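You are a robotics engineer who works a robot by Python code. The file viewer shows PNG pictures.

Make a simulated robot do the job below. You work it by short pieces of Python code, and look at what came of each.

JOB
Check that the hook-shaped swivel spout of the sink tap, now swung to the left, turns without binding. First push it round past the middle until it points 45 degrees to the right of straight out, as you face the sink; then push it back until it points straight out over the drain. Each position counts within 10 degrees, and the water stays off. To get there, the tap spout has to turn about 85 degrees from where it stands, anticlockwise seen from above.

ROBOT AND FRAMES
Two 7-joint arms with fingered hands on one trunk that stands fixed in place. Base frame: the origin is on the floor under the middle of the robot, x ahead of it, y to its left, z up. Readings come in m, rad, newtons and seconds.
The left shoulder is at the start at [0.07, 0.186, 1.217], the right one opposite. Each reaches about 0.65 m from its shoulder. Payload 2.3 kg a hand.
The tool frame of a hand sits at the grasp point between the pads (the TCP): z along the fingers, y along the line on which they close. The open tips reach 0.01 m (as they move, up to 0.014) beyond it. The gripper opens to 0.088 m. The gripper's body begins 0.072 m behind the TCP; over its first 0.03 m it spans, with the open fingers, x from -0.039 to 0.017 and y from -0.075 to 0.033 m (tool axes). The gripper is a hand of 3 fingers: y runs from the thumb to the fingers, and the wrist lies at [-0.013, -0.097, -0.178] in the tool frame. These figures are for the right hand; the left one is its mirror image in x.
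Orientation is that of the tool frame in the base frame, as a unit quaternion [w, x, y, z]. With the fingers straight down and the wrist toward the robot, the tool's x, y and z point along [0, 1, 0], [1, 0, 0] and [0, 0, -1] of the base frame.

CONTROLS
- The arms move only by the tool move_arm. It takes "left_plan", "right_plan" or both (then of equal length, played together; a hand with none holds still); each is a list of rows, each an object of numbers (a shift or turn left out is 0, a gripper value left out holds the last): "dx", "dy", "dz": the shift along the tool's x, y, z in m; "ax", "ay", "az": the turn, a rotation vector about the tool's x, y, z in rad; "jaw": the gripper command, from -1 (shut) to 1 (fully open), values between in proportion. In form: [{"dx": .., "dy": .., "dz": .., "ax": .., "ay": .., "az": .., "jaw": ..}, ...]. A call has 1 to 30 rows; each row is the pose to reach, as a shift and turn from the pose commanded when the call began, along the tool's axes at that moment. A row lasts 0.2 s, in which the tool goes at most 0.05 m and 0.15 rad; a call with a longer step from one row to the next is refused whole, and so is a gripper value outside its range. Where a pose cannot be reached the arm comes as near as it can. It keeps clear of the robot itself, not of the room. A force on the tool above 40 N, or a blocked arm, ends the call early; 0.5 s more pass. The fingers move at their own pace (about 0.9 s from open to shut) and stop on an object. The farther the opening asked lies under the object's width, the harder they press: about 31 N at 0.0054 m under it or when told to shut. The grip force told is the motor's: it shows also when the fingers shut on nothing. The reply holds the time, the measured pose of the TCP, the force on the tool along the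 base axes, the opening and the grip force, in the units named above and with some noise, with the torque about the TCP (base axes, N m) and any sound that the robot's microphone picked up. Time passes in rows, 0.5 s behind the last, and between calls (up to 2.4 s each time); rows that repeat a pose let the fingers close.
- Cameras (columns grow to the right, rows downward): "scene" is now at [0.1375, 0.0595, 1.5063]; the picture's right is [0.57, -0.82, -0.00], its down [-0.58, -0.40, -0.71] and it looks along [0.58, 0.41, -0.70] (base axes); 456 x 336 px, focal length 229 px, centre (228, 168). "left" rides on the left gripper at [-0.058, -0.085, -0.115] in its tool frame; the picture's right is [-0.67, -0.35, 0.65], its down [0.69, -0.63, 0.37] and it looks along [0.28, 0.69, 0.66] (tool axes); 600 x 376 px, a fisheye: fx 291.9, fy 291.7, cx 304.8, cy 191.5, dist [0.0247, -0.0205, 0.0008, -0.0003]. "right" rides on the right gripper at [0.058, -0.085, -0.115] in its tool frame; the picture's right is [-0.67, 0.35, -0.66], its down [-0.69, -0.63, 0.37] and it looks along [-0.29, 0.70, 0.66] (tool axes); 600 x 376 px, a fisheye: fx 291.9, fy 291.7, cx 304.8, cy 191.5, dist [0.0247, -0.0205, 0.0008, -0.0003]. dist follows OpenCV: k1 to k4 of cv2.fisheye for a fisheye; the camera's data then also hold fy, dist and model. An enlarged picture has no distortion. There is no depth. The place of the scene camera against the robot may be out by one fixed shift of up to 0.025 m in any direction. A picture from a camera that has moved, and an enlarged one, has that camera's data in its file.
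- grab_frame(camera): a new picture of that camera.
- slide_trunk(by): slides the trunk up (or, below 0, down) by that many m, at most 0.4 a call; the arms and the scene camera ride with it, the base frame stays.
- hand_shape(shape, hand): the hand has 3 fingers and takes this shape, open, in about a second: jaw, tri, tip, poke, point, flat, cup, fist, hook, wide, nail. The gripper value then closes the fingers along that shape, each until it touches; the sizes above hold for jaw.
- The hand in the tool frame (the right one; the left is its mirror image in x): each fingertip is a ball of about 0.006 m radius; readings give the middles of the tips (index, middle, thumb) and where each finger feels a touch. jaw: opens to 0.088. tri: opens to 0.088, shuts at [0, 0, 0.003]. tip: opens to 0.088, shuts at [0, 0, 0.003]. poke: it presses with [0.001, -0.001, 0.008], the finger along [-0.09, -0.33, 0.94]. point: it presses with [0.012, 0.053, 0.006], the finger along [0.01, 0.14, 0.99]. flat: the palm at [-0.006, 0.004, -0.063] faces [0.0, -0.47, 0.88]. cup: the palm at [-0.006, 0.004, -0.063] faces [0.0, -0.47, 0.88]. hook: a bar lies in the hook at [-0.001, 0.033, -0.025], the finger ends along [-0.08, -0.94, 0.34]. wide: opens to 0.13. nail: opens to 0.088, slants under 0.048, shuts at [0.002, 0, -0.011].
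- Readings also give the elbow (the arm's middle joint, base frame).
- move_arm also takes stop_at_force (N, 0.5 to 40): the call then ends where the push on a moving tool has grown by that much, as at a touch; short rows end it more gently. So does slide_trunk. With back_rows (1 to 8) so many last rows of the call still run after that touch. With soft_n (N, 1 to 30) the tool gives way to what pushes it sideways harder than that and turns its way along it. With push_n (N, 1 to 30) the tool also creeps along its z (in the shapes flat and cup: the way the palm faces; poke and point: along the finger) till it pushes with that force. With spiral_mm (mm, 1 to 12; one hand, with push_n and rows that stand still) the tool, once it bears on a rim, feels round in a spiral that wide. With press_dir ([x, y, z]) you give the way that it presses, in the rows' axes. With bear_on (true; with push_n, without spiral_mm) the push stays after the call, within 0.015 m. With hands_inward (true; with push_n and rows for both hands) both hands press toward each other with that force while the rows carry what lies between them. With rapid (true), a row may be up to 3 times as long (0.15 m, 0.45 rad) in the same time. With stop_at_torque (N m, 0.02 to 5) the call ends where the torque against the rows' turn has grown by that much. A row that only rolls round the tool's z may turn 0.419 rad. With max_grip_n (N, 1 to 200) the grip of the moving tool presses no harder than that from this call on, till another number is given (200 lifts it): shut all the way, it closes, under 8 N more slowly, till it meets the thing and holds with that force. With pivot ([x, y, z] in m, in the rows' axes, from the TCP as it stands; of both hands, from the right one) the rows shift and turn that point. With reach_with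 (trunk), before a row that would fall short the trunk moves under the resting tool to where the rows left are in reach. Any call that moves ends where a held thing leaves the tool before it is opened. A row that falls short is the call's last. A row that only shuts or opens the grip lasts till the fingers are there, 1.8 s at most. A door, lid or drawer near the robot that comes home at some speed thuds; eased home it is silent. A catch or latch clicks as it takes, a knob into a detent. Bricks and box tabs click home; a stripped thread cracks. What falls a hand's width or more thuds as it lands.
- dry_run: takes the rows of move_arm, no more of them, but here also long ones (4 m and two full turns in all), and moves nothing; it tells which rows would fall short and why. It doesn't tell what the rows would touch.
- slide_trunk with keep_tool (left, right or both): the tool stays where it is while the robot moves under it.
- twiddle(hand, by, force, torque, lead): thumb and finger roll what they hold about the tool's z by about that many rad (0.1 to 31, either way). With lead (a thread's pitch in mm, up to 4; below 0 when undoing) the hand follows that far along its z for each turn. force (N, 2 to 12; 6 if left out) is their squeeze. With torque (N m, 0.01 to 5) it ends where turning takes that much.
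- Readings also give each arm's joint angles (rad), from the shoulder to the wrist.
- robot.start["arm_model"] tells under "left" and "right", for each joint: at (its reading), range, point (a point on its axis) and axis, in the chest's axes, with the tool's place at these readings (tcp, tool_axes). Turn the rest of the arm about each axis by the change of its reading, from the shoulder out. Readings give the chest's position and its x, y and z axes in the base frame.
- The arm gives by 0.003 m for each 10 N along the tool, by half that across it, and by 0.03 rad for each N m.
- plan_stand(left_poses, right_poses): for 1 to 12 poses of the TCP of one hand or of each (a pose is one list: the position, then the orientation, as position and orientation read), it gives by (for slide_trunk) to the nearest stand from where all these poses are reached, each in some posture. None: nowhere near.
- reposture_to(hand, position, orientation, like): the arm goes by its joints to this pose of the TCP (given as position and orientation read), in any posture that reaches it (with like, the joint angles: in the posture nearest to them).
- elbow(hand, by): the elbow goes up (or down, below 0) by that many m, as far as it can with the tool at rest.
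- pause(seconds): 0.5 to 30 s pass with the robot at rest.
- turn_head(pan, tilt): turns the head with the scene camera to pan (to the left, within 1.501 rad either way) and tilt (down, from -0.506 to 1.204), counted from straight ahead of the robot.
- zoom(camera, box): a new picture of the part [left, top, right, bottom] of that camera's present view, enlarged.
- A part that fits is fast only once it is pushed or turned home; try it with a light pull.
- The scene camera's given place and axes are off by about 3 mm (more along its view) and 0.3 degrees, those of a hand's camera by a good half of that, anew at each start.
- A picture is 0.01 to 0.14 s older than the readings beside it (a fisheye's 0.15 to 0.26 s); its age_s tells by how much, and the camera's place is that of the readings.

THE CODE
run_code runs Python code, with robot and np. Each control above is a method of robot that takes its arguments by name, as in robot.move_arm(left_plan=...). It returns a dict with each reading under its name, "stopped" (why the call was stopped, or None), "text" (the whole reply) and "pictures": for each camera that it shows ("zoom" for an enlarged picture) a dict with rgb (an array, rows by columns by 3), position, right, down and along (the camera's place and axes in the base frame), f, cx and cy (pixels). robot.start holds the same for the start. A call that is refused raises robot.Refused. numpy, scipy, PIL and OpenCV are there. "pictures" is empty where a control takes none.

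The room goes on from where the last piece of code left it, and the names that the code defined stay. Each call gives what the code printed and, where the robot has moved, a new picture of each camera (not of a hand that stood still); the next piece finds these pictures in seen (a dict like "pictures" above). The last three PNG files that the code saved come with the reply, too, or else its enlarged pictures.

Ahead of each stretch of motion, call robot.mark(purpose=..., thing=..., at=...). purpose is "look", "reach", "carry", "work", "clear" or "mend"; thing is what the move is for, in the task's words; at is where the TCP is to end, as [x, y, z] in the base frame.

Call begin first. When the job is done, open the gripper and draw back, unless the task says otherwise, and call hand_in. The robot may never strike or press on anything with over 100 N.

Request:
begin()

```text
The code runs in /workdir/runs/start0.
clock: 0.0
left_position: [0.2997, 0.3421, 1.304]
left_orientation: [0.0, 0.708, 0.706, 0.0]
left_ft_force: [-0.4, -0.2, -0.1]
left_moment: [0.04, -0.01, -0.02]
left_finger_gap: 0.0877
left_finger_force: 0.0
left_shape: jaw
left_fingertips: [[-0.0048, 0.0497, 0.002], [0.0091, 0.0504, 0.0032], [0.0006, -0.0503, 0.0003]]
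left_joint angles: [2.679, -0.248, -1.592, 1.604, -2.023, 1.682, 1.754]
left_elbow: [0.1694, 0.1552, 1.4208]
right_position: [0.4058, 0.0293, 1.2879]
right_orientation: [-0.001, 0.707, 0.707, -0.001]
right_ft_force: [0.1, -0.2, 0.5]
right_moment: [0.0, -0.03, 0.0]
right_finger_gap: 0.0874
right_finger_force: 0.0
right_shape: jaw
right_fingertips: [[0.0049, 0.0493, 0.0021], [-0.0087, 0.05, 0.0026], [-0.0002, -0.0499, 0.0011]]
right_joint angles: [2.532, -0.009, 1.323, 1.131, 1.962, 1.489, -2.058]
right_elbow: [0.2045, -0.1616, 1.4006]
trunk travel left (down, up): [-0.775, 0.065]
chest position: [0.0054, 0.0028, 1.2184]
chest axes: [[1.0, 0.0, -0.0038], [0.0, 1.0, -0.0017], [0.0038, 0.0017, 1.0]]
head pan, tilt: [0.609, 0.777]
at 0 s; pictures: scene, right, left
```

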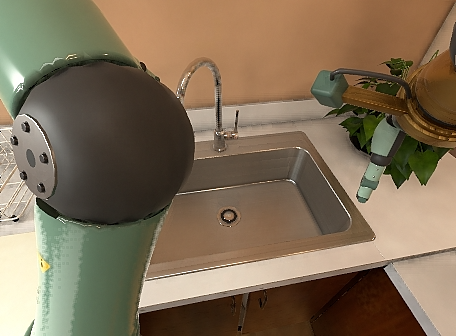

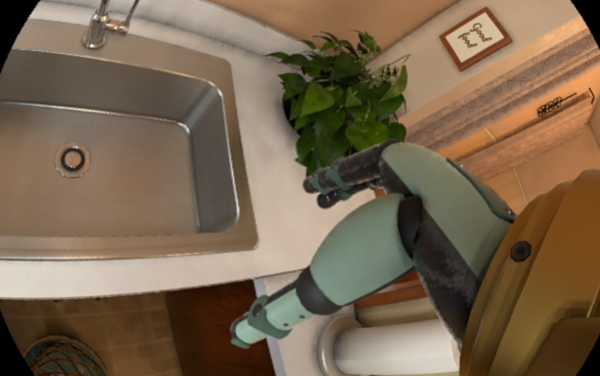

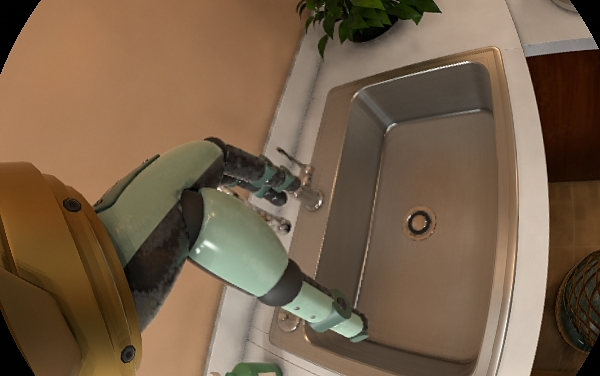

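```python
import numpy as np, cv2
from PIL import Image
np.set_printoptions(precision=4, suppress=True)
S=robot.start
print(S.keys())
for k,p in S['pictures'].items():
    print(k,{a:(b if a!='rgb' else b.shape) for a,b in p.items()})
print(S['arm_model'])
z1=robot.zoom(camera='scene',box=[150,40,270,165])
z2=robot.zoom(camera='left',box=[200,120,350,260])
z3=robot.zoom(camera='right',box=[30,0,180,90])
for z in (z1,z2,z3):
    print({a:(b if a!='rgb' else b.shape) for a,b in z['pictures']['zoom'].items()})
```

```text
dict_keys(['stopped', 'text', 'clock', 'left_position', 'left_orientation', 'left_ft_force', 'left_moment', 'left_finger_gap', 'left_finger_force', 'left_shape', 'left_fingertips', 'left_joint angles', 'left_elbow', 'right_position', 'right_orientation', 'right_ft_force', 'right_moment', 'right_finger_gap', 'right_finger_force', 'right_shape', 'right_fingertips', 'right_joint angles', 'right_elbow', 'trunk travel left (down, up)', 'chest position', 'chest axes', 'head pan, tilt', 'pictures', 'arm_model'])
scene {'position': array([0.1375, 0.0595, 1.5063]), 'right': array([ 0.5715, -0.8206, -0.0007]), 'down': array([-0.5779, -0.4018, -0.7103]), 'along': array([ 0.5826,  0.4064, -0.7039]), 'f': 229.0, 'cx': 228.0, 'cy': 168.0, 'age_s': 0.042, 'rgb': (336, 456, 3)}
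right {'position': array([0.3217, 0.088 , 1.4023]), 'right': array([ 0.3494, -0.6684,  0.6567]), 'down': array([-0.6292, -0.6866, -0.3643]), 'along': array([ 0.6944, -0.2859, -0.6604]), 'f': 291.9, 'cx': 304.8, 'cy': 191.5, 'fy': 291.7, 'dist': array([ 0.0247, -0.0205,  0.0008, -0.0003]), 'model': 'fisheye', 'age_s': 0.23, 'rgb': (376, 600, 3)}
left {'position': array([0.2128, 0.2853, 1.4183]), 'right': array([-0.3479, -0.6708, -0.655 ]), 'down': array([-0.63  ,  0.6847, -0.3666]), 'along': array([ 0.6943,  0.2851, -0.6608]), 'f': 291.9, 'cx': 304.8, 'cy': 191.5, 'fy': 291.7, 'dist': array([ 0.0247, -0.0205,  0.0008, -0.0003]), 'model': 'fisheye', 'age_s': 0.166, 'rgb': (376, 600, 3)}
{'left': {'at': [2.67978, -0.24784, -1.59087, 1.60483, -2.02353, 1.68267, 1.75318], 'range': [[-1.15192, 2.96706], [-0.40143, 2.56563], [-2.56563, 2.56563], [0.03491, 2.51327], [-2.86234, 2.86234], [-2.00713, 2.00713], [-3.00197, 3.00197]], 'point': [[0.0654, 0.1301, 0.0002], [0.0654, 0.1838, 0.0003], [0.0948, 0.1669, 0.0599], [0.1656, 0.1497, 0.2044], [0.1806, 0.2108, 0.2382], [0.1915, 0.351, 0.2671], [0.2249, 0.3511, 0.2234]], 'axis': [[0.0, -1.0, -0.0017], [-0.8969, -0.0008, 0.4422], [-0.4287, 0.2468, -0.8691], [-0.8989, -0.0203, 0.4376], [-0.0758, -0.9767, -0.2009], [-0.7812, 0.1834, -0.5967], [-0.6073, -0.002, 0.7945]], 'slides': [False, False, False, False, False, False, False], 'tcp': [0.2896, 0.3388, 0.0899], 'tool_axes': [[0.0004, 1.0, 0.0028], [1.0, -0.0004, 0.0069], [0.0069, 0.0028, -1.0]]}, 'right': {'at': [2.53335, -0.00785, 1.32331, 1.13167, 1.96227, 1.48807, -2.05774], 'range': [[-1.15192, 2.96706], [-0.40143, 2.56563], [-2.56563, 2.56563], [0.03491, 2.51327], [-2.86234, 2.86234], [-2.00713, 2.00713], [-3.00197, 3.00197]], 'point': [[0.0654, -0.1343, -0.0003], [0.0654, -0.1881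, -0.0004], [0.1044, -0.1876, 0.0561], [0.2, -0.1642, 0.1846], [0.2383, -0.1141, 0.218], [0.2986, 0.0123, 0.2495], [0.332, 0.0125, 0.2058]], 'axis': [[0.0, -1.0, -0.0017], [0.8228, 0.001, -0.5683], [0.5683, 0.0064, 0.8228], [-0.7988, 0.2441, 0.5498], [0.4202, 0.8805, 0.2196], [-0.7028, 0.4688, -0.5351], [0.6069, 0.0025, -0.7948]], 'slides': [False, False, False, False, False, False, False], 'tcp': [0.3966, 0.0256, 0.0723], 'tool_axes': [[-0.0008, 1.0, 0.0026], [1.0, 0.0007, 0.0064], [0.0064, 0.0026, -1.0]]}}
{'position': array([0.1375, 0.0595, 1.5063]), 'right': array([ 0.5715, -0.8206, -0.0007]), 'down': array([-0.5779, -0.4018, -0.7103]), 'along': array([ 0.5826,  0.4064, -0.7039]), 'f': 615.5, 'cx': 276.4, 'cy': 344.1, 'age_s': 0.042, 'rgb': (336, 456, 3)}
{'position': array([0.2128, 0.2853, 1.4183]), 'right': array([-0.3479, -0.6708, -0.655 ]), 'down': array([-0.63  ,  0.6847, -0.3666]), 'along': array([ 0.6943,  0.2851, -0.6608]), 'f': 1109.9, 'cx': 423.3, 'cy': 306.0, 'age_s': 0.166, 'rgb': (600, 600, 3)}
{'position': array([0.3217, 0.088 , 1.4023]), 'right': array([ 0.3494, -0.6684,  0.6567]), 'down': array([-0.6292, -0.6866, -0.3643]), 'along': array([ 0.6944, -0.2859, -0.6604]), 'f': 341.1, 'cx': 731.3, 'cy': 731.3, 'age_s': 0.23, 'rgb': (600, 600, 3)}
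at 0 s; pictures: 002_zoom.png, 003_zoom.png, 004_zoom.png
```

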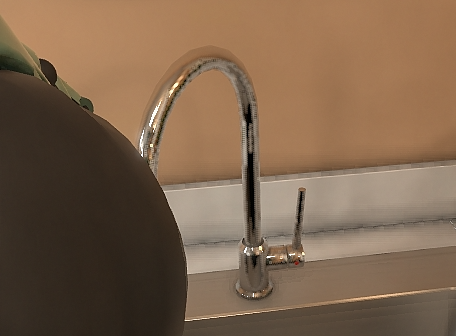

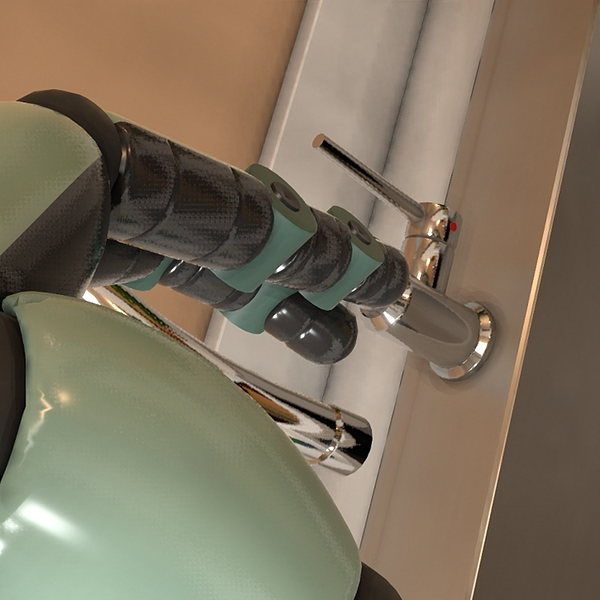

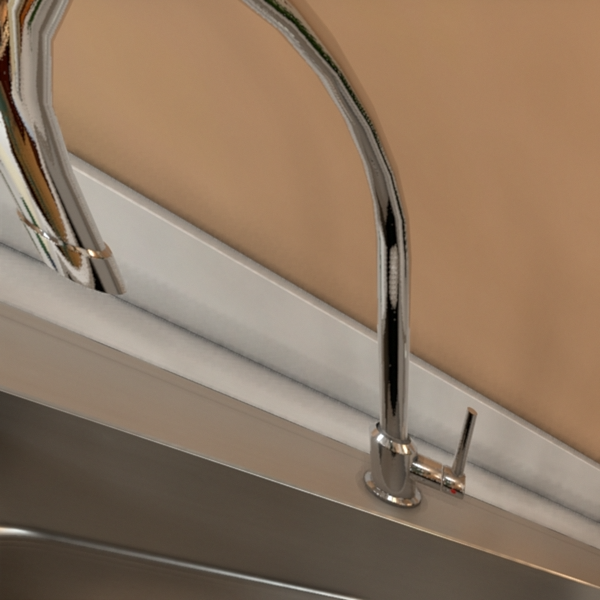

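```python
def ray(p,u,v):
    if p.get('model')=='fisheye':
        K=np.array([[p['f'],0,p['cx']],[0,p['fy'],p['cy']],[0,0,1.]])
        x,y=(u-p['cx'])/p['f'],(v-p['cy'])/p['fy']
        td=np.hypot(x,y); t=td; k=p['dist']
        for _ in range(30):
            t=td/(1+k[0]*t**2+k[1]*t**4+k[2]*t**6+k[3]*t**8)
        d=np.array([np.sin(t)*x/td,np.sin(t)*y/td,np.cos(t)])
    else:
        d=np.array([(u-p['cx'])/p['f'],(v-p['cy'])/p.get('fy',p['f']),1])
    w=d[0]*np.array(p['right'])+d[1]*np.array(p['down'])+d[2]*np.array(p['along'])
    return np.array(p['position']),w/np.linalg.norm(w)
def proj(p,X):
    X=np.asarray(X)-p['position']
    d=np.array([X@p['right'],X@p['down'],X@p['along']])
    if p.get('model')=='fisheye':
        r=np.hypot(d[0],d[1]); t=np.arctan2(r,d[2]); k=p['dist']
        td=t*(1+k[0]*t**2+k[1]*t**4+k[2]*t**6+k[3]*t**8)
        return np.array([p['cx']+p['f']*td*d[0]/r,p['cy']+p['fy']*td*d[1]/r])
    return np.array([p['cx']+p['f']*d[0]/d[2],p['cy']+p.get('fy',p['f'])*d[1]/d[2]])
def tri(*rs):
    A=np.zeros((3,3));b=np.zeros(3)
    for o,d in rs:
        M=np.eye(3)-np.outer(d,d);A+=M;b+=M@o
    X=np.linalg.solve(A,b)
    return X,[float(np.linalg.norm(np.cross(X-o,d))) for o,d in rs]
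def onz(r,z):
    o,d=r; return o+d*(z-o[2])/d[2]
P=S['pictures']; Z1,Z2,Z3=[z['pictures']['zoom'] for z in (z1,z2,z3)]
for nm,a,b,c in [('base',(254,288),(462,342),(392,490)),('levertip',(302,189),(320,141),(472,410)),('red',(294,263),(453,227),(454,491))]:
    print(nm,tri(ray(Z2,*b),ray(Z3,*c)),tri(ray(Z1,*a),ray(Z2,*b),ray(Z3,*c)))
print('drain',tri(ray(P['right'],72,160),ray(P['left'],420,222)),tri(ray(P['scene'],229,216),ray(P['right'],72,160),ray(P['left'],420,222)))
print('outlet',tri(ray(Z2,358,445),ray(Z3,88,280)))
z4=robot.zoom(camera='right',box=[0,0,140,70])
z5=robot.zoom(camera='right',box=[0,0,300,300])
z6=robot.zoom(camera='left',box=[250,30,550,376])
for z in (z4,z5,z6):
    print({a:(b if a!='rgb' else b.shape) for a,b in z['pictures']['zoom'].items()})
```

```text
base (array([0.6909, 0.4903, 0.9131]), [0.0019609885473702467, 0.0019609885473703963]) (array([0.688 , 0.4867, 0.9224]), [0.007823241961248633, 0.0030090607127546487, 0.005797533780111166])
levertip (array([0.7389, 0.4429, 1.0687]), [0.00011386824868943232, 0.00011386824868917745]) (array([0.7396, 0.4419, 1.0742]), [0.009693939466397444, 0.005078199084194325, 0.004662984464946299])
red (array([0.7259, 0.4388, 0.9591]), [0.0005283779268407872, 0.0005283779268408214]) (array([0.7217, 0.4367, 0.9683]), [0.007845804519054972, 0.0035684360899133328, 0.004814250914874756])
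drain (array([0.5423, 0.3405, 0.7453]), [0.0020627386055863148, 0.0020627386055861903]) (array([0.5401, 0.3383, 0.7566]), [0.004651359360257482, 0.004348817049802731, 0.002514750951730952])
outlet (array([0.4982, 0.4696, 1.1165]), [0.0013729528546439795, 0.0013729528546441807])
{'position': array([0.3217, 0.088 , 1.4023]), 'right': array([ 0.3494, -0.6684,  0.6567]), 'down': array([-0.6292, -0.6866, -0.3643]), 'along': array([ 0.6944, -0.2859, -0.6604]), 'f': 364.1, 'cx': 780.5, 'cy': 780.5, 'age_s': 0.23, 'rgb': (600, 600, 3)}
{'position': array([0.3217, 0.088 , 1.4023]), 'right': array([ 0.3494, -0.6684,  0.6567]), 'down': array([-0.6292, -0.6866, -0.3643]), 'along': array([ 0.6944, -0.2859, -0.6604]), 'f': 212.9, 'cx': 456.5, 'cy': 456.5, 'age_s': 0.23, 'rgb': (600, 600, 3)}
{'position': array([0.2128, 0.2853, 1.4183]), 'right': array([-0.3479, -0.6708, -0.655 ]), 'down': array([-0.63  ,  0.6847, -0.3666]), 'along': array([ 0.6943,  0.2851, -0.6608]), 'f': 315.1, 'cx': 115.7, 'cy': 270.7, 'age_s': 0.166, 'rgb': (600, 600, 3)}
at 0 s; pictures: 005_zoom.png, 006_zoom.png, 007_zoom.png
```

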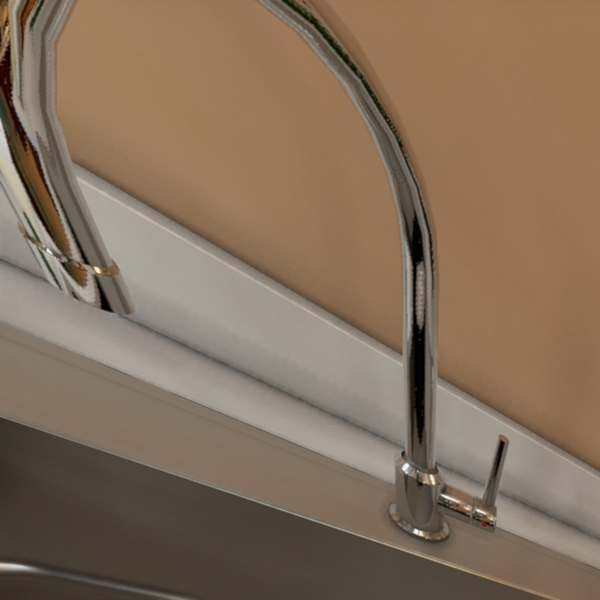

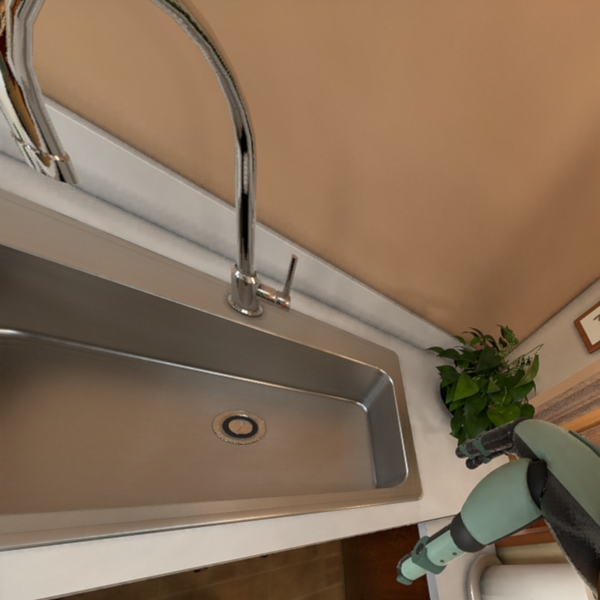

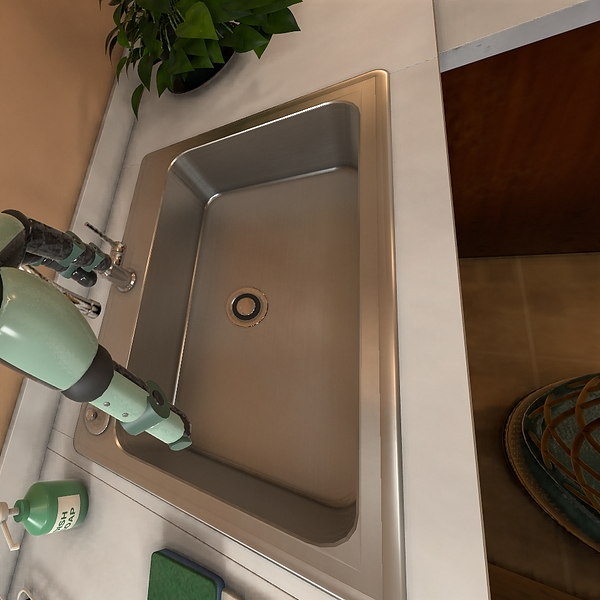

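```python
Z4,Z5,Z6=[z['pictures']['zoom'] for z in (z4,z5,z6)]
def yaw(a,b): 
    d=np.array(b)-np.array(a); return np.degrees(np.arctan2(d[1],d[0]))
# sink front right corner
print('corner',tri(ray(Z5,422,497),ray(Z6,387,71)))
for nm,p,a,b in [('L front rim',Z6,(389,80),(406,595)),('L counter front',Z6,(441,80),(490,595)),('L right rim',Z6,(150,154),(375,70)),('R front rim',Z5,(5,550),(412,500)),('R counter front',Z5,(60,597),(415,523)),('S front',P['scene'],(150,279),(370,240)),('S counter',P['scene'],(142,309),(385,262))]:
    A=onz(ray(p,*a),0.91);B=onz(ray(p,*b),0.91);print(nm,A,B,yaw(A,B))
# scene camera shift
pts=[((0.6909,0.4903,0.9131),Z1,(254,288)),((0.7389,0.4429,1.0687),Z1,(302,189)),((0.7259,0.4388,0.9591),Z1,(294,263)),((0.5423,0.3405,0.7453),P['scene'],(229,216)),(tri(ray(Z5,422,497),ray(Z6,387,71))[0],P['scene'],(376,238))]
rs=[(np.array(X),ray(p,*uv)[1]) for X,p,uv in pts]
C,res=tri(*rs);print('scene cam',C,C-P['scene']['position'],res)
z7=robot.zoom(camera='left',box=[235,195,305,255])
z8=robot.zoom(camera='right',box=[0,0,70,60])
z9=robot.zoom(camera='scene',box=[165,50,245,110])
for z in (z7,z8,z9):
    print({a:(b if a!='rgb' else b.shape) for a,b in z['pictures']['zoom'].items() if a in('f','cx','cy','rgb')})
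```

```text
corner (array([ 0.6377, -0.1014,  0.8896]), [0.0016343335452588632, 0.0016343335452587908])
L front rim [ 0.6034 -0.0736  0.91  ] [0.1278 0.4004 0.91  ] 135.0949802670251
L counter front [ 0.5394 -0.0893  0.91  ] [0.11   0.3393 0.91  ] 135.05167707637315
L right rim [0.9712 0.2499 0.91  ] [ 0.6385 -0.0845  0.91  ] -134.85263443283395
R front rim [0.2499 0.2726 0.91  ] [ 0.5999 -0.0737  0.91  ] -44.69894201739563
R counter front [0.2356 0.2052 0.91  ] [ 0.5562 -0.1139  0.91  ] -44.87023339615151
S front [0.1989 0.339  0.91  ] [ 0.623  -0.0876  0.91  ] -45.16042307601957
S counter [0.1439 0.3037 0.91  ] [ 0.5789 -0.1328  0.91  ] -45.091484468366644
scene cam [0.1338 0.0602 1.4923] [-0.0037  0.0007 -0.014 ] [0.0013321588965694861, 0.0015677790292242782, 0.003103556635180996, 0.002004225863786541, 0.0025900190367506124]
{'f': 2238.2, 'cx': 575.3, 'cy': 34.3, 'rgb': (600, 600, 3)}
{'f': 397.9, 'cx': 853.1, 'cy': 853.1, 'rgb': (600, 600, 3)}
{'f': 1282.2, 'cx': 356.8, 'cy': 660.8, 'rgb': (336, 456, 3)}
at 0 s; pictures: 008_zoom.png, 009_zoom.png, 010_zoom.png
```

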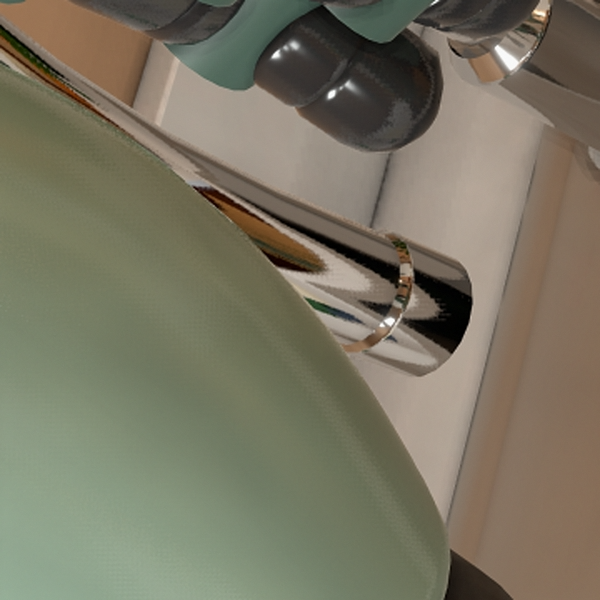

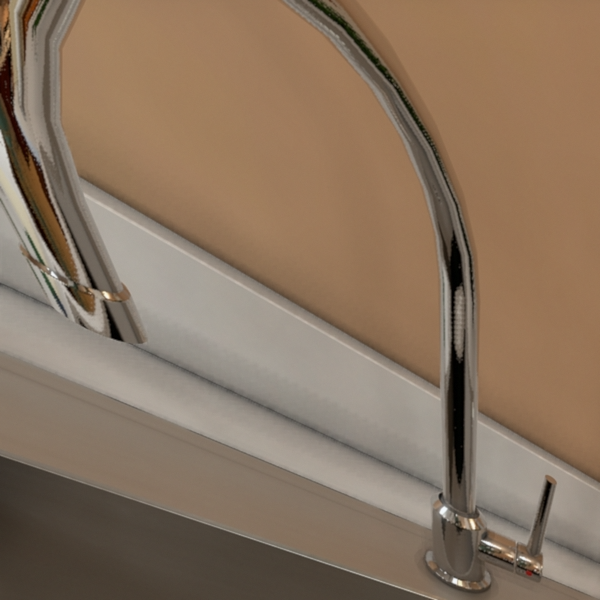

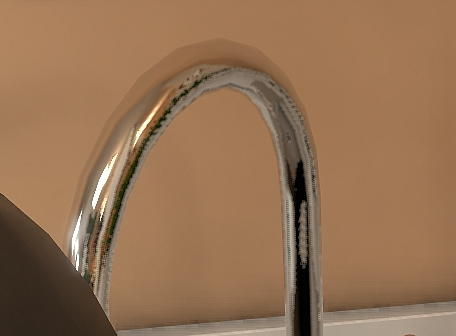

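```python
from scipy.optimize import least_squares
from scipy.spatial.transform import Rotation as Rot
Z7,Z8,Z9=[z['pictures']['zoom'] for z in (z7,z8,z9)]
SH=C-P['scene']['position']
def fix(p): 
    q=dict(p); q['position']=np.array(p['position'])+SH; return q
def spout(q,phi=None,n=60):
    bx,by,ph,h,R,rho,L,tilt=q
    if phi is not None: ph=phi
    rz=[(0,z) for z in np.linspace(0.95,h,n)]
    a=np.linspace(0,np.pi+tilt,3*n)
    rz+=[(R-R*np.cos(t),h+R*np.sin(t)) for t in a]
    t=a[-1]; r0,z0=rz[-1]
    rz+=[(r0+s*np.sin(t),z0+s*np.cos(t)) for s in np.linspace(0,L,n)]
    rz=np.array(rz)
    return np.c_[bx+rz[:,0]*np.cos(ph),by+rz[:,0]*np.sin(ph),rz[:,1]]
E=[(Z8,[(125,285),(88,195),(63,125),(62,50),(80,0),(0,200),(22,255),(55,308),(440,300),(441,400),(443,490),(478,300),(477,400),(476,505),(281,0),(335,35),(378,80),(410,145),(436,215)]),
(Z7,[(460,262),(385,230),(300,197),(200,160),(100,88),(0,12),(418,376),(350,352)]),
(fix(Z9),[(286,330),(283,220),(323,330),(321,220),(313,140),(290,85),(255,50),(222,39),(180,50),(135,82),(95,140),(68,220),(277,160),(262,115),(232,88),(200,100),(165,135),(135,185),(115,245),(110,300)])]
RS=[ray(p,*uv) for p,l in E for uv in l]
def res(q):
    X=spout(q,n=150)
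    r=[np.linalg.norm(np.cross(X-o,d),axis=1).min()-q[5] for o,d in RS]
    r+=[(q[0]-0.6909),(q[1]-0.4903)]
    for o,d in (ray(Z7,440,318),ray(Z8,100,322)):
        r+=list(0.5*np.cross(X[-1]-o,d))
    return np.array(r)
f=least_squares(res,[0.691,0.49,np.radians(186),1.17,0.097,0.012,0.05,0],loss='soft_l1',f_scale=0.002,x_scale=[.01,.01,.05,.01,.01,.002,.01,.05])
Q=f.x;print(Q,np.degrees(Q[2]),np.round(f.fun*1000,1)); print(spout(Q)[-1])
def overlay(p,q,phi=None):
    im=p['rgb'].copy()
    for X in spout(q,phi,n=12):
        u=proj(p,X); cv2.circle(im,(int(round(u[0])),int(round(u[1]))),1,(0,255,255),-1)
    return im
Image.fromarray(np.hstack([overlay(Z8,Q),overlay(Z2,Q)])).save('ov.png')
# plant
print('plant pot',tri(ray(P['right'],315,105),ray(P['left'],365,22)))
```

```text
[ 0.6917  0.4886  3.2331  1.169   0.0963  0.011   0.0558 -0.0463] 185.24491507836657 [ 1.2  0.3 -0.6 -0.3 -0.3  0.5  1.6 -0.3  0.4  1.2  1.3 -2.1 -1.   0.5
  1.4 -1.6 -4.1 -1.2 -1.8  1.3  0.8 -0.3 -2.1 -0.4 -0.1  0.6  1.3  0.
 -1.1  0.6  0.8  0.  -0.9 -0.8 -0.2 -1.  -0.1  0.5  0.2 -0.5 -0.8 -0.9
  1.7  2.   0.9  0.1  0.8  0.8 -1.7  0.1 -0.5 -0.2 -0.6  0.1 -0.2]
[0.4974 0.4707 1.1177]
plant pot (array([ 1.1366, -0.0047,  0.9154]), [0.008975644685116456, 0.008975644685116206])
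at 0 s; pictures: ov.png
```

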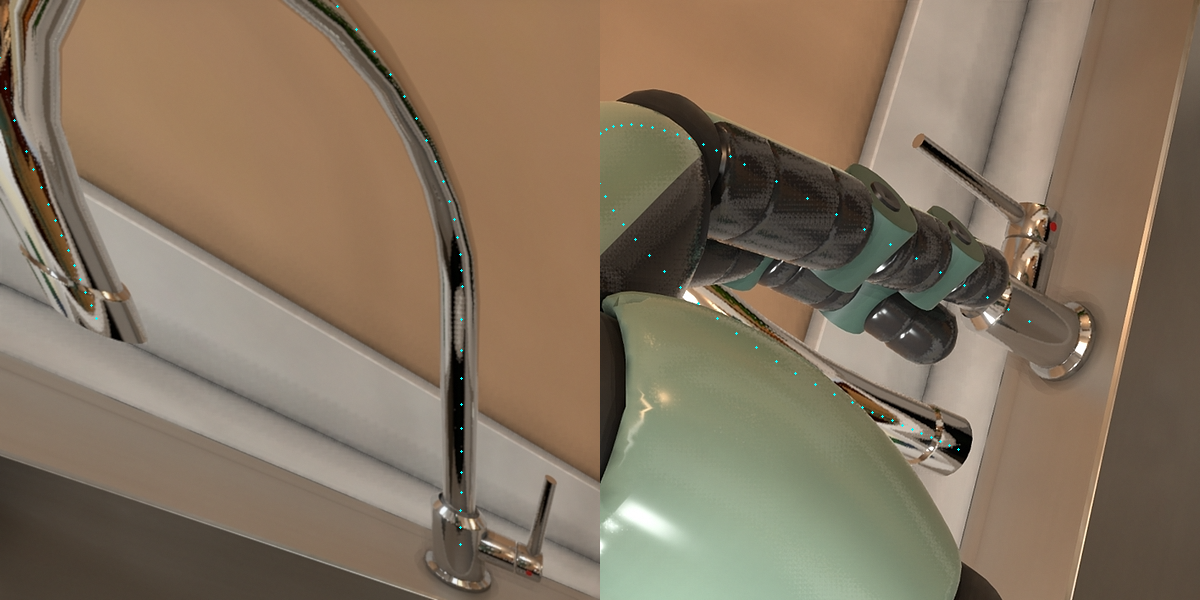

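```python
AM=S['arm_model']['left']
CH=np.array(S['chest position']); CA=np.array(S['chest axes']).T
q0=np.array(AM['at']); RNG=np.array(AM['range']); PT=np.array(AM['point']); AX=np.array(AM['axis']); AX=AX/np.linalg.norm(AX,axis=1)[:,None]
print(AM['tool_axes'])
T0=np.array(AM['tcp']); R0=Rot.from_matrix(np.array(AM['tool_axes']).T).as_matrix()
def fk(q,dz=0):
    R=np.eye(3);t=np.zeros(3);pts=[]
    for i in range(7):
        pts.append(R@PT[i]+t)
        Ri=Rot.from_rotvec(AX[i]*(q[i]-q0[i])).as_matrix()
        t=R@(PT[i]-Ri@PT[i])+t; R=R@Ri
    w=lambda p: CA@p+CH+[0,0,dz]
    return w(R@T0+t),CA@R@R0,np.array([w(p) for p in pts])
p,R,pts=fk(q0);print(p,R,pts)
for e in (0.035,0.15,0.3,0.5,0.7):
    q=q0.copy();q[3]=e;pts=fk(q)[2];print(e,np.linalg.norm(pts[5]-pts[1]))
print(R.T@(fk(q0)[2][5]-p))
B=np.array([0.6915,0.489]);RAD=0.194
def tube(deg,z=1.16): a=np.radians(deg); return np.array([B[0]+RAD*np.cos(a),B[1]+RAD*np.sin(a),z])
def Rh(yw,roll=0,pitch=0):
    # tool z at yaw yw, pitched down; roll 0: tool x up, fingers on the right
    z=np.array([1.,0,0]);x=np.array([0,0,1.]);y=np.cross(z,x)
    return Rot.from_euler('ZYX',[yw,pitch,roll],degrees=True).as_matrix()@np.c_[x,y,z]
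def quat(R): q=Rot.from_matrix(R).as_quat(); return [float(q[3]),float(q[0]),float(q[1]),float(q[2])]
def Rq(q): return Rot.from_quat([q[1],q[2],q[3],q[0]]).as_matrix()
for yw in (20,30,38,45,55,65):
    out=[]
    for deep in (-0.02,-0.01,0,0.01,0.02):
        R=Rh(yw); p=tube(270)+deep*R[:,2]
        w=p+R@[0.013,-0.097,-0.178]
        r=robot.plan_stand(left_poses=[list(map(float,p))+quat(R)])
        out.append((deep,round(float(np.linalg.norm((w-fk(q0)[2][1])[:2])),3),r.get('by')))
    print(yw,out)
print(r['text'])
```

```text
[[0.0004, 1.0, 0.0028], [1.0, -0.0004, 0.0069], [0.0069, 0.0028, -1.0]]
[0.2953 0.3418 1.3066] [[ 0.0004  1.      0.0031]
 [ 1.     -0.0004  0.0011]
 [ 0.0011  0.0031 -1.    ]] [[0.0708 0.1329 1.2181]
 [0.0708 0.1866 1.2181]
 [0.1004 0.1698 1.2777]
 [0.1718 0.1528 1.4219]
 [0.1869 0.214  1.4556]
 [0.1979 0.3543 1.4842]
 [0.2311 0.3543 1.4403]]
0.035 0.44065826737284297
0.15 0.4421435330081853
0.3 0.44188781848518993
0.5 0.43769045647292265
0.7 0.4291269270615842
[ 0.0127 -0.0969 -0.1778]
20 [(-0.02, 0.423, None), (-0.01, 0.433, None), (0, 0.443, None), (0.01, 0.453, None), (0.02, 0.463, None)]
30 [(-0.02, 0.411, 0.0), (-0.01, 0.421, None), (0, 0.431, None), (0.01, 0.44, None), (0.02, 0.45, None)]
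38 [(-0.02, 0.41, 0.0), (-0.01, 0.419, None), (0, 0.427, None), (0.01, 0.436, None), (0.02, 0.445, None)]
45 [(-0.02, 0.414, 0.0), (-0.01, 0.421, None), (0, 0.429, None), (0.01, 0.437, None), (0.02, 0.445, None)]
55 [(-0.02, 0.428, None), (-0.01, 0.434, None), (0, 0.44, None), (0.01, 0.446, None), (0.02, 0.452, None)]
65 [(-0.02, 0.45, None), (-0.01, 0.454, None), (0, 0.458, None), (0.01, 0.462, None), (0.02, 0.466, None)]
by: None
at 0 s; pictures: scene
```

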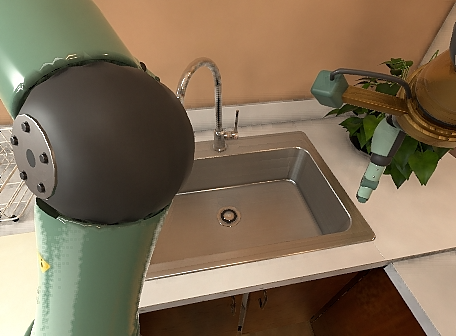

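```python
def rows(p0,R0_,poses):
    out=[]
    for e in poses:
        p,R=e[0],e[1]
        d=R0_.T@(np.array(p)-p0); a=Rot.from_matrix(R0_.T@R).as_rotvec()
        r=dict(dx=float(d[0]),dy=float(d[1]),dz=float(d[2]),ax=float(a[0]),ay=float(a[1]),az=float(a[2]))
        if len(e)>2 and e[2] is not None: r['jaw']=float(e[2])
        out.append(r)
    return out
pL=np.array(S['left_position']);RL=Rq(S['left_orientation'])
for roll,yws in ((0,(55,38)),(180,(5,-15))):
    Ra=Rh(yws[0],roll);Rb=Rh(yws[1],roll)
    poses=[(tube(185)-0.07*Ra[:,2],Ra),(tube(185),Ra),(tube(225),Rb)]+[(tube(270)+d*Rb[:,2],Rb) for d in (-0.03,-0.02,-0.01,0,0.01,0.02)]
    r=robot.dry_run(left_plan=rows(pL,RL,poses));print(roll,np.degrees(Rot.from_matrix(RL.T@Ra).magnitude()),r['text'],r.keys())
```

```text
0 95.1414205297829 left hand would fall short: row 9 (row 9: the arm is stretched; short by 0.005 m and 0.0 rad; no clear posture reaches the last pose from here; with reach_with the robot looks for a place from which the rows are in reach)
left fingertips at the last pose, as now bent (base frame): [[0.738, 0.271, 1.155], [0.739, 0.271, 1.169], [0.676, 0.348, 1.16]] dict_keys(['stopped', 'text', 'left hand would fall short', 'left fingertips at the last pose, as now bent (base frame)', 'pictures'])
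180 123.02375742783909 left hand would fall short: row 9 (row 9: the arm is stretched; short by 0.01 m and 0.0 rad; no clear posture reaches the last pose from here; with reach_with the robot looks for a place from which the rows are in reach)
left fingertips at the last pose, as now bent (base frame): [[0.724, 0.338, 1.165], [0.725, 0.338, 1.151], [0.697, 0.242, 1.16]] dict_keys(['stopped', 'text', 'left hand would fall short', 'left fingertips at the last pose, as now bent (base frame)', 'pictures'])
at 0 s; pictures: scene
```

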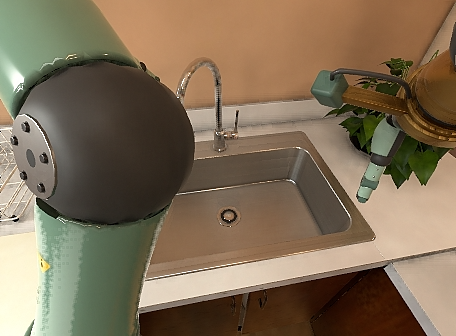

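```python
from scipy.spatial.transform import Slerp
def hp(phi,psi,yc,zc,z=1.16):
    R=Rh(psi,0,2); return tube(phi,z)-R@np.array([0,yc,zc]),R
def sm(t): return t*t*(3-2*t)
def psi_f(phi): return float(np.interp(phi,[185,235,270],[26,42,40]))
pA,RA=hp(185.2,26,0,0.045)
sl=Slerp([0,1],Rot.from_matrix([RL,RA]))
c2=pA-0.05*RA[:,2]+[0,0,0.01]; c1=pL+(c2-pL)*0.45
N=18;app=[]
for i in range(1,N+1):
    t=i/N; s=0.5*t+0.5*sm(t)
    s=sm(t)*0.7+0.3*t
    p=(1-s)**3*pL+3*(1-s)**2*s*c1+3*(1-s)*s*s*c2+s**3*pA
    app.append((p,sl(s).as_matrix(),1-0.95*min(1,s*1.2)))
fw=[hp(ph,psi_f(ph),-0.0115,np.interp(ph,[185,270],[-0.008,0.0])) for ph in (185,205,225,245,260,270)]
bk=[hp(270,55,0.03,-0.012)+(1,),hp(250,50,0.0315,-0.012),hp(225,42,0.0315,-0.012)]
print(robot.dry_run(left_plan=rows(pL,RL,app+fw+bk))['text'])
for p,R in [e[:2] for e in fw+bk]:
    w=p+R@[0.013,-0.097,-0.178]; print(p,w,np.linalg.norm(w-[0.0708,0.1866,1.218]))
pp=[(pL,RL)]+app
print(max(np.linalg.norm(a[0]-b[0]) for a,b in zip(pp,pp[1:])),max(Rot.from_matrix(a[1].T@b[1]).magnitude() for a,b in zip(pp,pp[1:])))
X=spout(Q)
print([round(min(np.linalg.norm(X-(p+R@[0,y,0]),axis=1).min() for y in(-0.05,0,0.05)),3) for p,R,_ in app])
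print(proj(P['right'],tube(270,1.117)),proj(P['right'],tube(225,1.117)))
```

```text
every row is in reach
left fingertips at the last pose, as now bent (base frame): [[0.575, 0.349, 1.155], [0.576, 0.349, 1.169], [0.508, 0.421, 1.16]]
[0.5105 0.4653 1.1597] [0.3085 0.4747 1.1789] 0.3754853077232864
[0.527  0.4006 1.1598] [0.3252 0.3874 1.179 ] 0.3264466504500238
[0.5648 0.3455 1.1599] [0.3658 0.3099 1.1791] 0.32206754254853365
[0.6189 0.3061 1.1599] [0.4217 0.2614 1.1791] 0.3608529373390459
[0.666  0.2898 1.16  ] [0.4681 0.2481 1.1792] 0.403938684177543
[0.6989 0.2862 1.16  ] [0.5006 0.2464 1.1792] 0.43569286997639745
[0.6738 0.322  1.1596] [0.4926 0.2323 1.1788] 0.42605148526250197
[0.6087 0.3361 1.1596] [0.4204 0.2626 1.1788] 0.35986595131908666
[0.5422 0.3833 1.1596] [0.3454 0.3366 1.1788] 0.3153407527081391
0.01979605104573409 0.13666297842423702
[np.float64(0.221), np.float64(0.214), np.float64(0.205), np.float64(0.194), np.float64(0.182), np.float64(0.168), np.float64(0.155), np.float64(0.141), np.float64(0.128), np.float64(0.116), np.float64(0.105), np.float64(0.095), np.float64(0.082), np.float64(0.071), np.float64(0.062), np.float64(0.055), np.float64(0.049), np.float64(0.046)]
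[181.4757  21.6238] [92.959  23.9148]
at 0 s; pictures: scene
```

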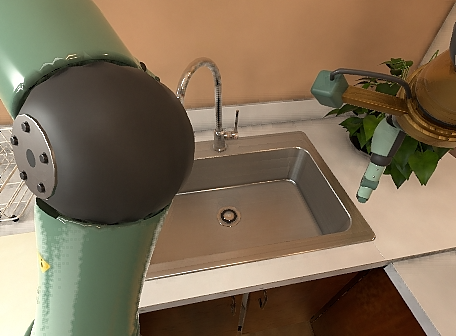

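```python
robot.mark(purpose='reach',thing='tap spout',at=[float(v) for v in pA])
r=robot.move_arm(left_plan=rows(pL,RL,app))
print(r['text'])
cmd=(pA,RA)
print(pA,quat(RA))
```

```text
clock: 4.7
left_position: [0.4565, 0.4524, 1.1631]
left_orientation: [-0.157, 0.699, 0.163, 0.678]
left_ft_force: [0.0, 0.0, -0.9]
left_moment: [0.0, -0.01, 0.03]
left_finger_gap: 0.046
left_finger_force: 0.0
left_shape: jaw
left_fingertips: [[-0.0048, 0.0285, 0.0031], [0.0099, 0.0286, 0.0033], [0.0004, -0.0289, 0.0029]]
left_joint angles: [2.175, 0.415, -0.988, 1.686, -0.869, 1.74, -0.78]
left_elbow: [0.245, 0.2939, 1.3236]
right_position: [0.4067, 0.03, 1.288]
right_orientation: [-0.001, 0.707, 0.707, -0.002]
right_ft_force: [0.3, -1.1, -0.7]
right_moment: [-0.04, -0.01, 0.0]
right_finger_gap: 0.0875
right_finger_force: 0.0
right_shape: jaw
right_fingertips: [[0.0049, 0.0493, 0.0021], [-0.0087, 0.05, 0.0026], [-0.0002, -0.0499, 0.0011]]
right_joint angles: [2.536, -0.003, 1.325, 1.136, 1.963, 1.491, -2.058]
right_elbow: [0.2063, -0.1609, 1.4034]
left joints allow a turn about the tool's z of: [2.269, -6.283]
trunk travel left (down, up): [-0.775, 0.065]
chest position: [0.0048, 0.0035, 1.2175]
chest axes: [[1.0, 0.0, -0.0045], [0.0, 1.0, -0.003], [0.0045, 0.003, 1.0]]
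head pan, tilt: [0.609, 0.777]
[0.4579 0.4517 1.1616] [-0.1562641328435426, 0.7009031678585697, 0.16181624651768492, 0.6768543214277392]
at 5 s; pictures: scene, left
```

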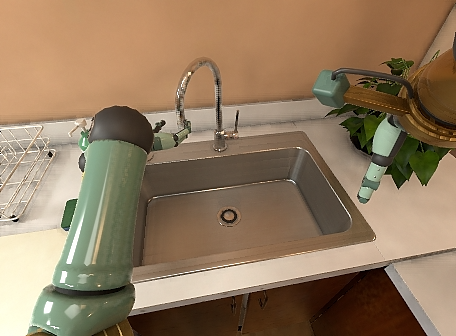

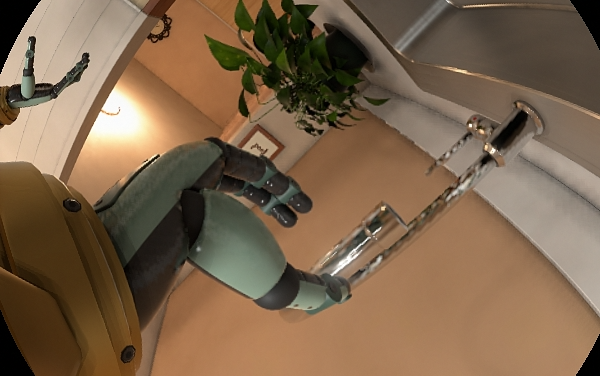

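```python
za=robot.zoom(camera='left',box=[260,80,560,340])['pictures']['zoom']
zb=robot.zoom(camera='scene',box=[140,50,260,160])['pictures']['zoom']
ZA,ZB=za,zb
Image.fromarray(overlay(za,Q)).save('a.png')
Image.fromarray(cv2.resize(overlay(fix(zb),Q),None,fx=2,fy=2)).save('b.png')
```

```text
at 5 s; pictures: a.png, b.png
```

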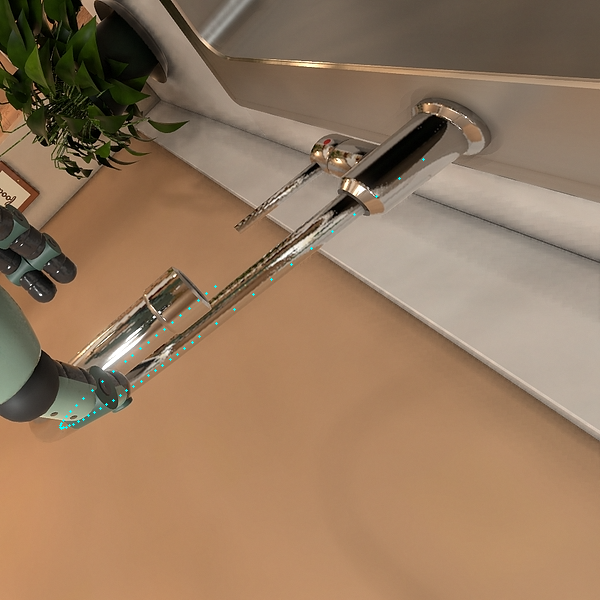

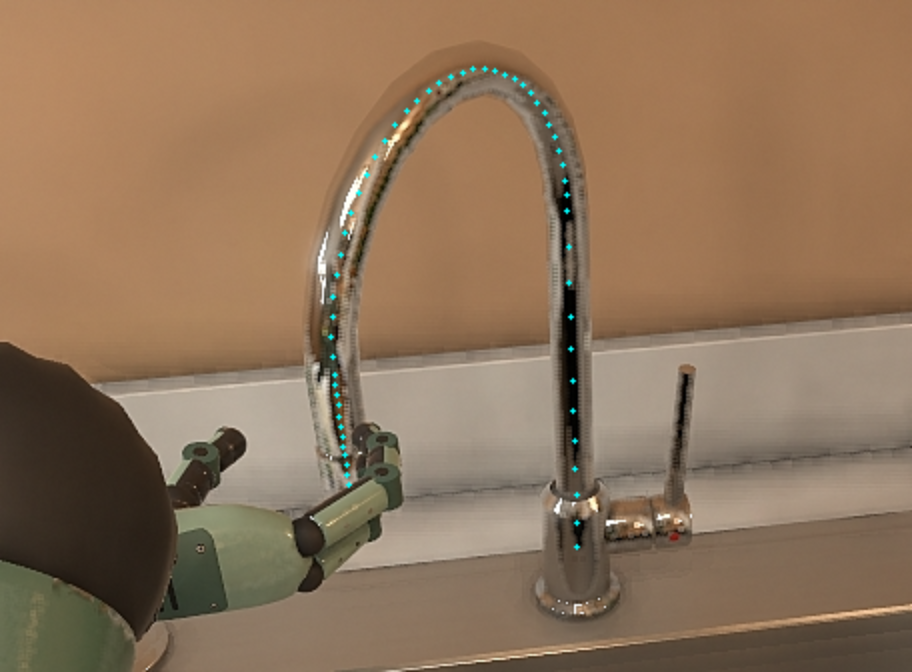

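```python
ZC=robot.zoom(camera='left',box=[270,170,430,330])['pictures']['zoom']
ZD=robot.zoom(camera='left',box=[410,85,560,235])['pictures']['zoom']
print({a:b for a,b in ZC.items() if a!='rgb'}); print({a:b for a,b in ZD.items() if a!='rgb'})
pm=np.array(r['left_position']);Rm=Rq(r['left_orientation'])
for t in r['left_fingertips']:
    print(proj(ZC,pm+Rm@t))
print(pm+Rm@[-0.058,-0.085,-0.115])
```

```text
{'position': array([0.3131, 0.4776, 1.1085]), 'right': array([ 0.4138,  0.5928, -0.691 ]), 'down': array([0.0708, 0.7357, 0.6736]), 'along': array([ 0.9076, -0.3276,  0.2625]), 'f': 959.2, 'cx': 124.5, 'cy': 74.8, 'age_s': 0.17}
{'position': array([0.3131, 0.4776, 1.1085]), 'right': array([ 0.4138,  0.5928, -0.691 ]), 'down': array([0.0708, 0.7357, 0.6736]), 'along': array([ 0.9076, -0.3276,  0.2625]), 'f': 673.8, 'cx': -254.2, 'cy': 409.6, 'age_s': 0.17}
[135.1558 120.9584]
[ 82.1644 174.3727]
[255.7664 415.7748]
[0.3143 0.4771 1.1085]
at 5 s; pictures: 051_zoom.png, 052_zoom.png
```

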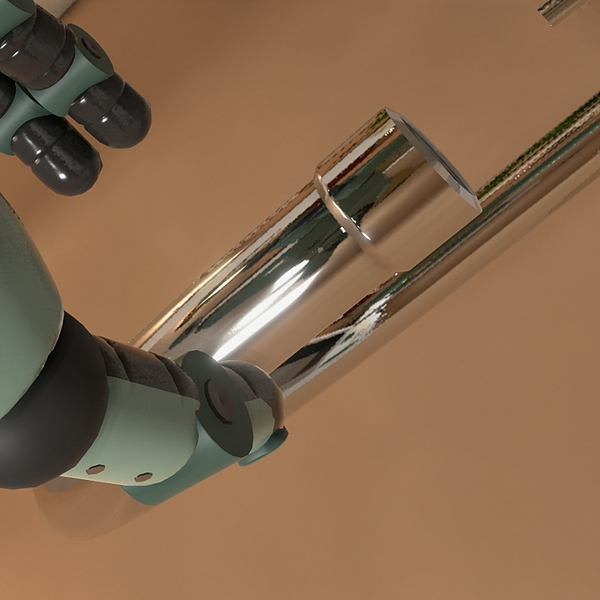

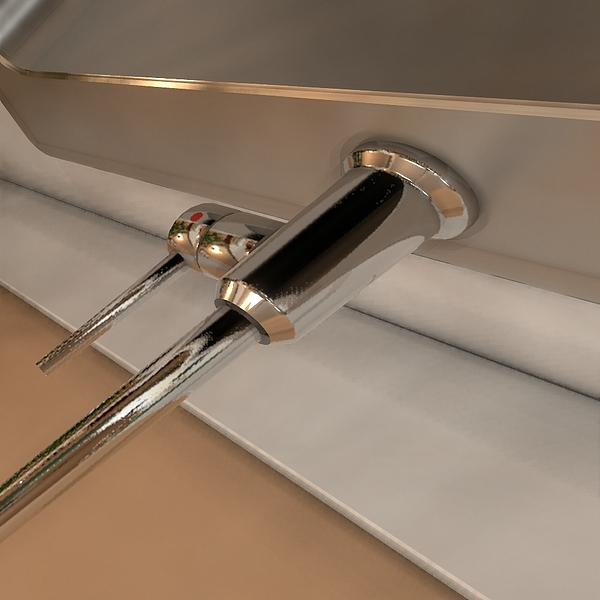

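```python
def adj(p,e):
    M=np.c_[p['right'],p['down'],p['along']]
    M2=M@Rot.from_rotvec(e[3:]).as_matrix()
    q=dict(p);q['position']=np.array(p['position'])+M@e[:3];q['right'],q['down'],q['along']=M2.T
    return q
def adjS(p,e):
    q=adj(p,np.r_[0,0,0,e[3:]]); q['position']=q['position']+e[:3]; return q
pts={'lever':[('L',Z2,(320,141)),('R',Z3,(472,410)),('S',Z1,(302,189)),('L',ZD,(42,368)),('R',Z8,(551,479))],
'red':[('L',Z2,(453,227)),('R',Z8,(529,573)),('S',Z1,(294,263)),('L',ZD,(198,217))],
'drain':[('R',Z5,(240,427)),('L',Z6,(246,307)),('S',P['scene'],(229,216))],
'corner':[('R',Z5,(422,497)),('L',Z6,(387,71)),('S',P['scene'],(376,238))]}
X0={'lever':[0.7389,0.4429,1.0687],'red':[0.7259,0.4388,0.9591],'drain':[0.5423,0.3405,0.7453],'corner':[0.6377,-0.1014,0.8896]}
edges=[('R',Z8,E[0][1]),('L',Z7,E[1][1]),('S',Z9,E[2][1]),
('L',ZC,[(318,172),(250,232),(190,290),(135,343),(470,218),(420,262),(595,92),(490,184)]),
('L',ZD,[(218,308),(130,382),(10,480),(256,345),(180,402),(10,532)])]
ends=[('L',Z7,(440,318)),('R',Z8,(100,322)),('L',ZC,(434,158))]
flange=[('L',Z2,(462,342)),('R',Z8,(458,570)),('S',Z1,(254,288)),('L',ZD,(412,190))]
tipsW=[pm+Rm@t for t in r['left_fingertips']]
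tipuv=[(118,116),(68,163),(250,397)]
names=list(pts)
def unpack(v): return v[:8],{'L':v[8:14],'R':v[14:20],'S':v[20:26]},v[26],{n:v[27+3*i:30+3*i] for i,n in enumerate(names)}
def cam(c,p,e): return adjS(p,e['S']) if c=='S' else adj(p,e[c])
def res2(v):
    q,e,zf,Xs=unpack(v);X=spout(q,n=120);out=[]
    for c,p,l in edges:
        pc=cam(c,p,e)
        for uv in l:
            o,d=ray(pc,*uv);out.append((np.linalg.norm(np.cross(X-o,d),axis=1).min()-q[5])/0.001)
    for c,p,uv in ends:
        o,d=ray(cam(c,p,e),*uv);out+=list(np.cross(X[-1]-o,d)/0.002)
    for c,p,uv in flange:
        o,d=ray(cam(c,p,e),*uv);out+=list(np.cross(np.r_[q[:2],zf]-o,d)/0.002)
    for n in names:
        for c,p,uv in pts[n]:
            o,d=ray(cam(c,p,e),*uv);out+=list(np.cross(Xs[n]-o,d)/(0.001 if n in('lever','red') else 0.003))
    for T,uv in zip(tipsW,tipuv):
        o,d=ray(cam('L',ZC,e),*uv);out+=list(np.cross(T-o,d)/0.0015)
    for c in 'LR': out+=list(e[c]/np.r_[[0.002]*3,[0.004]*3])
    out+=list(e['S']/np.r_[[0.015]*3,[0.005]*3])
    return np.array(out)
v0=np.r_[Q,np.zeros(12),SH,0,0,0,0.913,np.concatenate([X0[n] for n in names])]
f2=least_squares(res2,v0,loss='soft_l1',x_scale=0.01,max_nfev=40)
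Q2,EC,zf,Xs=unpack(f2.x);print(Q2,np.degrees(Q2[2]),EC,zf,Xs,np.sqrt(np.mean(f2.fun**2)),np.abs(f2.fun).max())
Xc=spout(Q2);print(Xc[-1]); leg=Xc[-60:];t=leg[np.argmin(abs(leg[:,2]-1.16))];print(t,np.linalg.norm(t[:2]-Q2[:2]),Rm.T@(t-pm))
print('to drain',yaw(Q2[:2],Xs['drain'][:2])%360)
Image.fromarray(overlay(cam('L',ZA,EC),Q2)).save('a.png')
```

```text
[ 0.6826  0.4839  3.2323  1.1737  0.0944  0.0109  0.0552 -0.0449] 185.19855909989735 {'L': array([ 0.0016,  0.001 , -0.0014,  0.0027,  0.0013,  0.0006]), 'R': array([-0.0027, -0.    , -0.0015,  0.0008,  0.0002, -0.0007]), 'S': array([-0.0038,  0.0033, -0.0136, -0.0012,  0.0004, -0.0007])} 0.9225765423151289 {'lever': array([0.7274, 0.437 , 1.0755]), 'red': array([0.7096, 0.4319, 0.9721]), 'drain': array([0.5404, 0.342 , 0.7442]), 'corner': array([ 0.6272, -0.0947,  0.9033])} 0.9604201166541606 5.8293982109404165
[0.4922 0.4666 1.1228]
[0.4938 0.4667 1.1602] 0.18951594283427683 [-0.0017  0.0036  0.0399]
to drain 224.93392938929946
at 5 s; pictures: a.png
```

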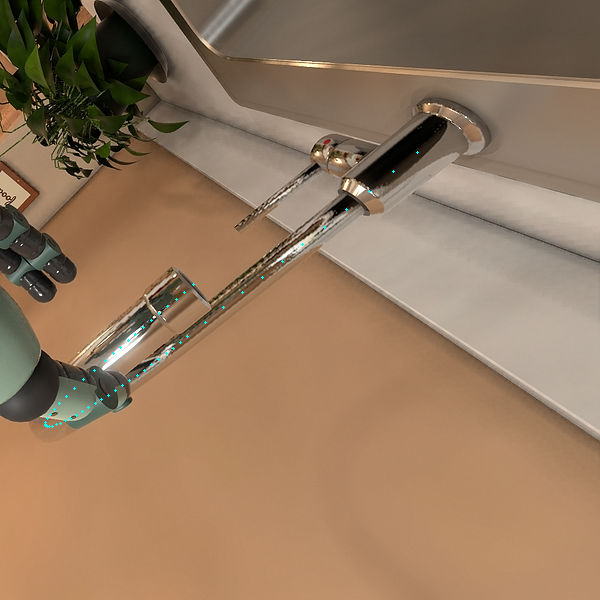

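```python
B=Q2[:2].copy();RAD=0.1895
def zc_f(ph): return float(np.interp(ph,[185,270],[-0.008,-0.003]))
ent=[hp(185.2,26,y,z) for y,z in ((0.002,0.028),(0.0,0.015),(-0.003,0.003),(-0.008,-0.006))]
sw=[hp(ph,psi_f(ph),-0.012,zc_f(ph)) for ph in np.linspace(187,238,18)]
robot.mark(purpose='work',thing='tap spout',at=[float(v) for v in sw[-1][0]])
r=robot.move_arm(left_plan=rows(*cmd,ent+sw),stop_at_force=15)
print(r['text']); 
if not r['stopped']: cmd=sw[-1]
print(sw[-1][0],quat(sw[-1][1]))
```

```text
clock: 14.0
left_position: [0.5924, 0.3189, 1.1608]
left_orientation: [-0.247, 0.672, 0.258, 0.648]
left_ft_force: [-0.9, 0.3, -1.2]
left_moment: [-0.01, 0.0, 0.02]
left_finger_gap: 0.0464
left_finger_force: 0.1
left_shape: jaw
left_fingertips: [[-0.0048, 0.0285, 0.0031], [0.0099, 0.0286, 0.0033], [0.0008, -0.0302, 0.0023]]
left_touch: [-, -, [0.0002, -0.0237, -0.0001]]
left_joint angles: [2.14, -0.152, -0.541, 1.651, -0.127, 1.025, -0.955]
left_elbow: [0.2714, 0.1648, 1.3247]
right_position: [0.4068, 0.0298, 1.2879]
right_orientation: [-0.001, 0.707, 0.707, -0.002]
right_ft_force: [0.1, 1.0, 0.4]
right_moment: [-0.04, -0.01, 0.0]
right_finger_gap: 0.0875
right_finger_force: 0.0
right_shape: jaw
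right_fingertips: [[0.0049, 0.0493, 0.0021], [-0.0087, 0.05, 0.0026], [-0.0002, -0.0499, 0.0011]]
right_joint angles: [2.538, -0.009, 1.325, 1.133, 1.963, 1.492, -2.056]
right_elbow: [0.2024, -0.1579, 1.4022]
left joints allow a turn about the tool's z of: [2.269, -2.269]
trunk travel left (down, up): [-0.775, 0.065]
chest position: [0.0067, 0.002, 1.2182]
chest axes: [[1.0, 0.0, -0.0052], [0.0, 1.0, -0.0018], [0.0052, 0.0018, 1.0]]
head pan, tilt: [0.609, 0.777]
[0.5938 0.3175 1.1598] [-0.24797283480946078, 0.671946456412396, 0.256783387441778, 0.6488911502288418]
at 14 s; pictures: scene, left
```

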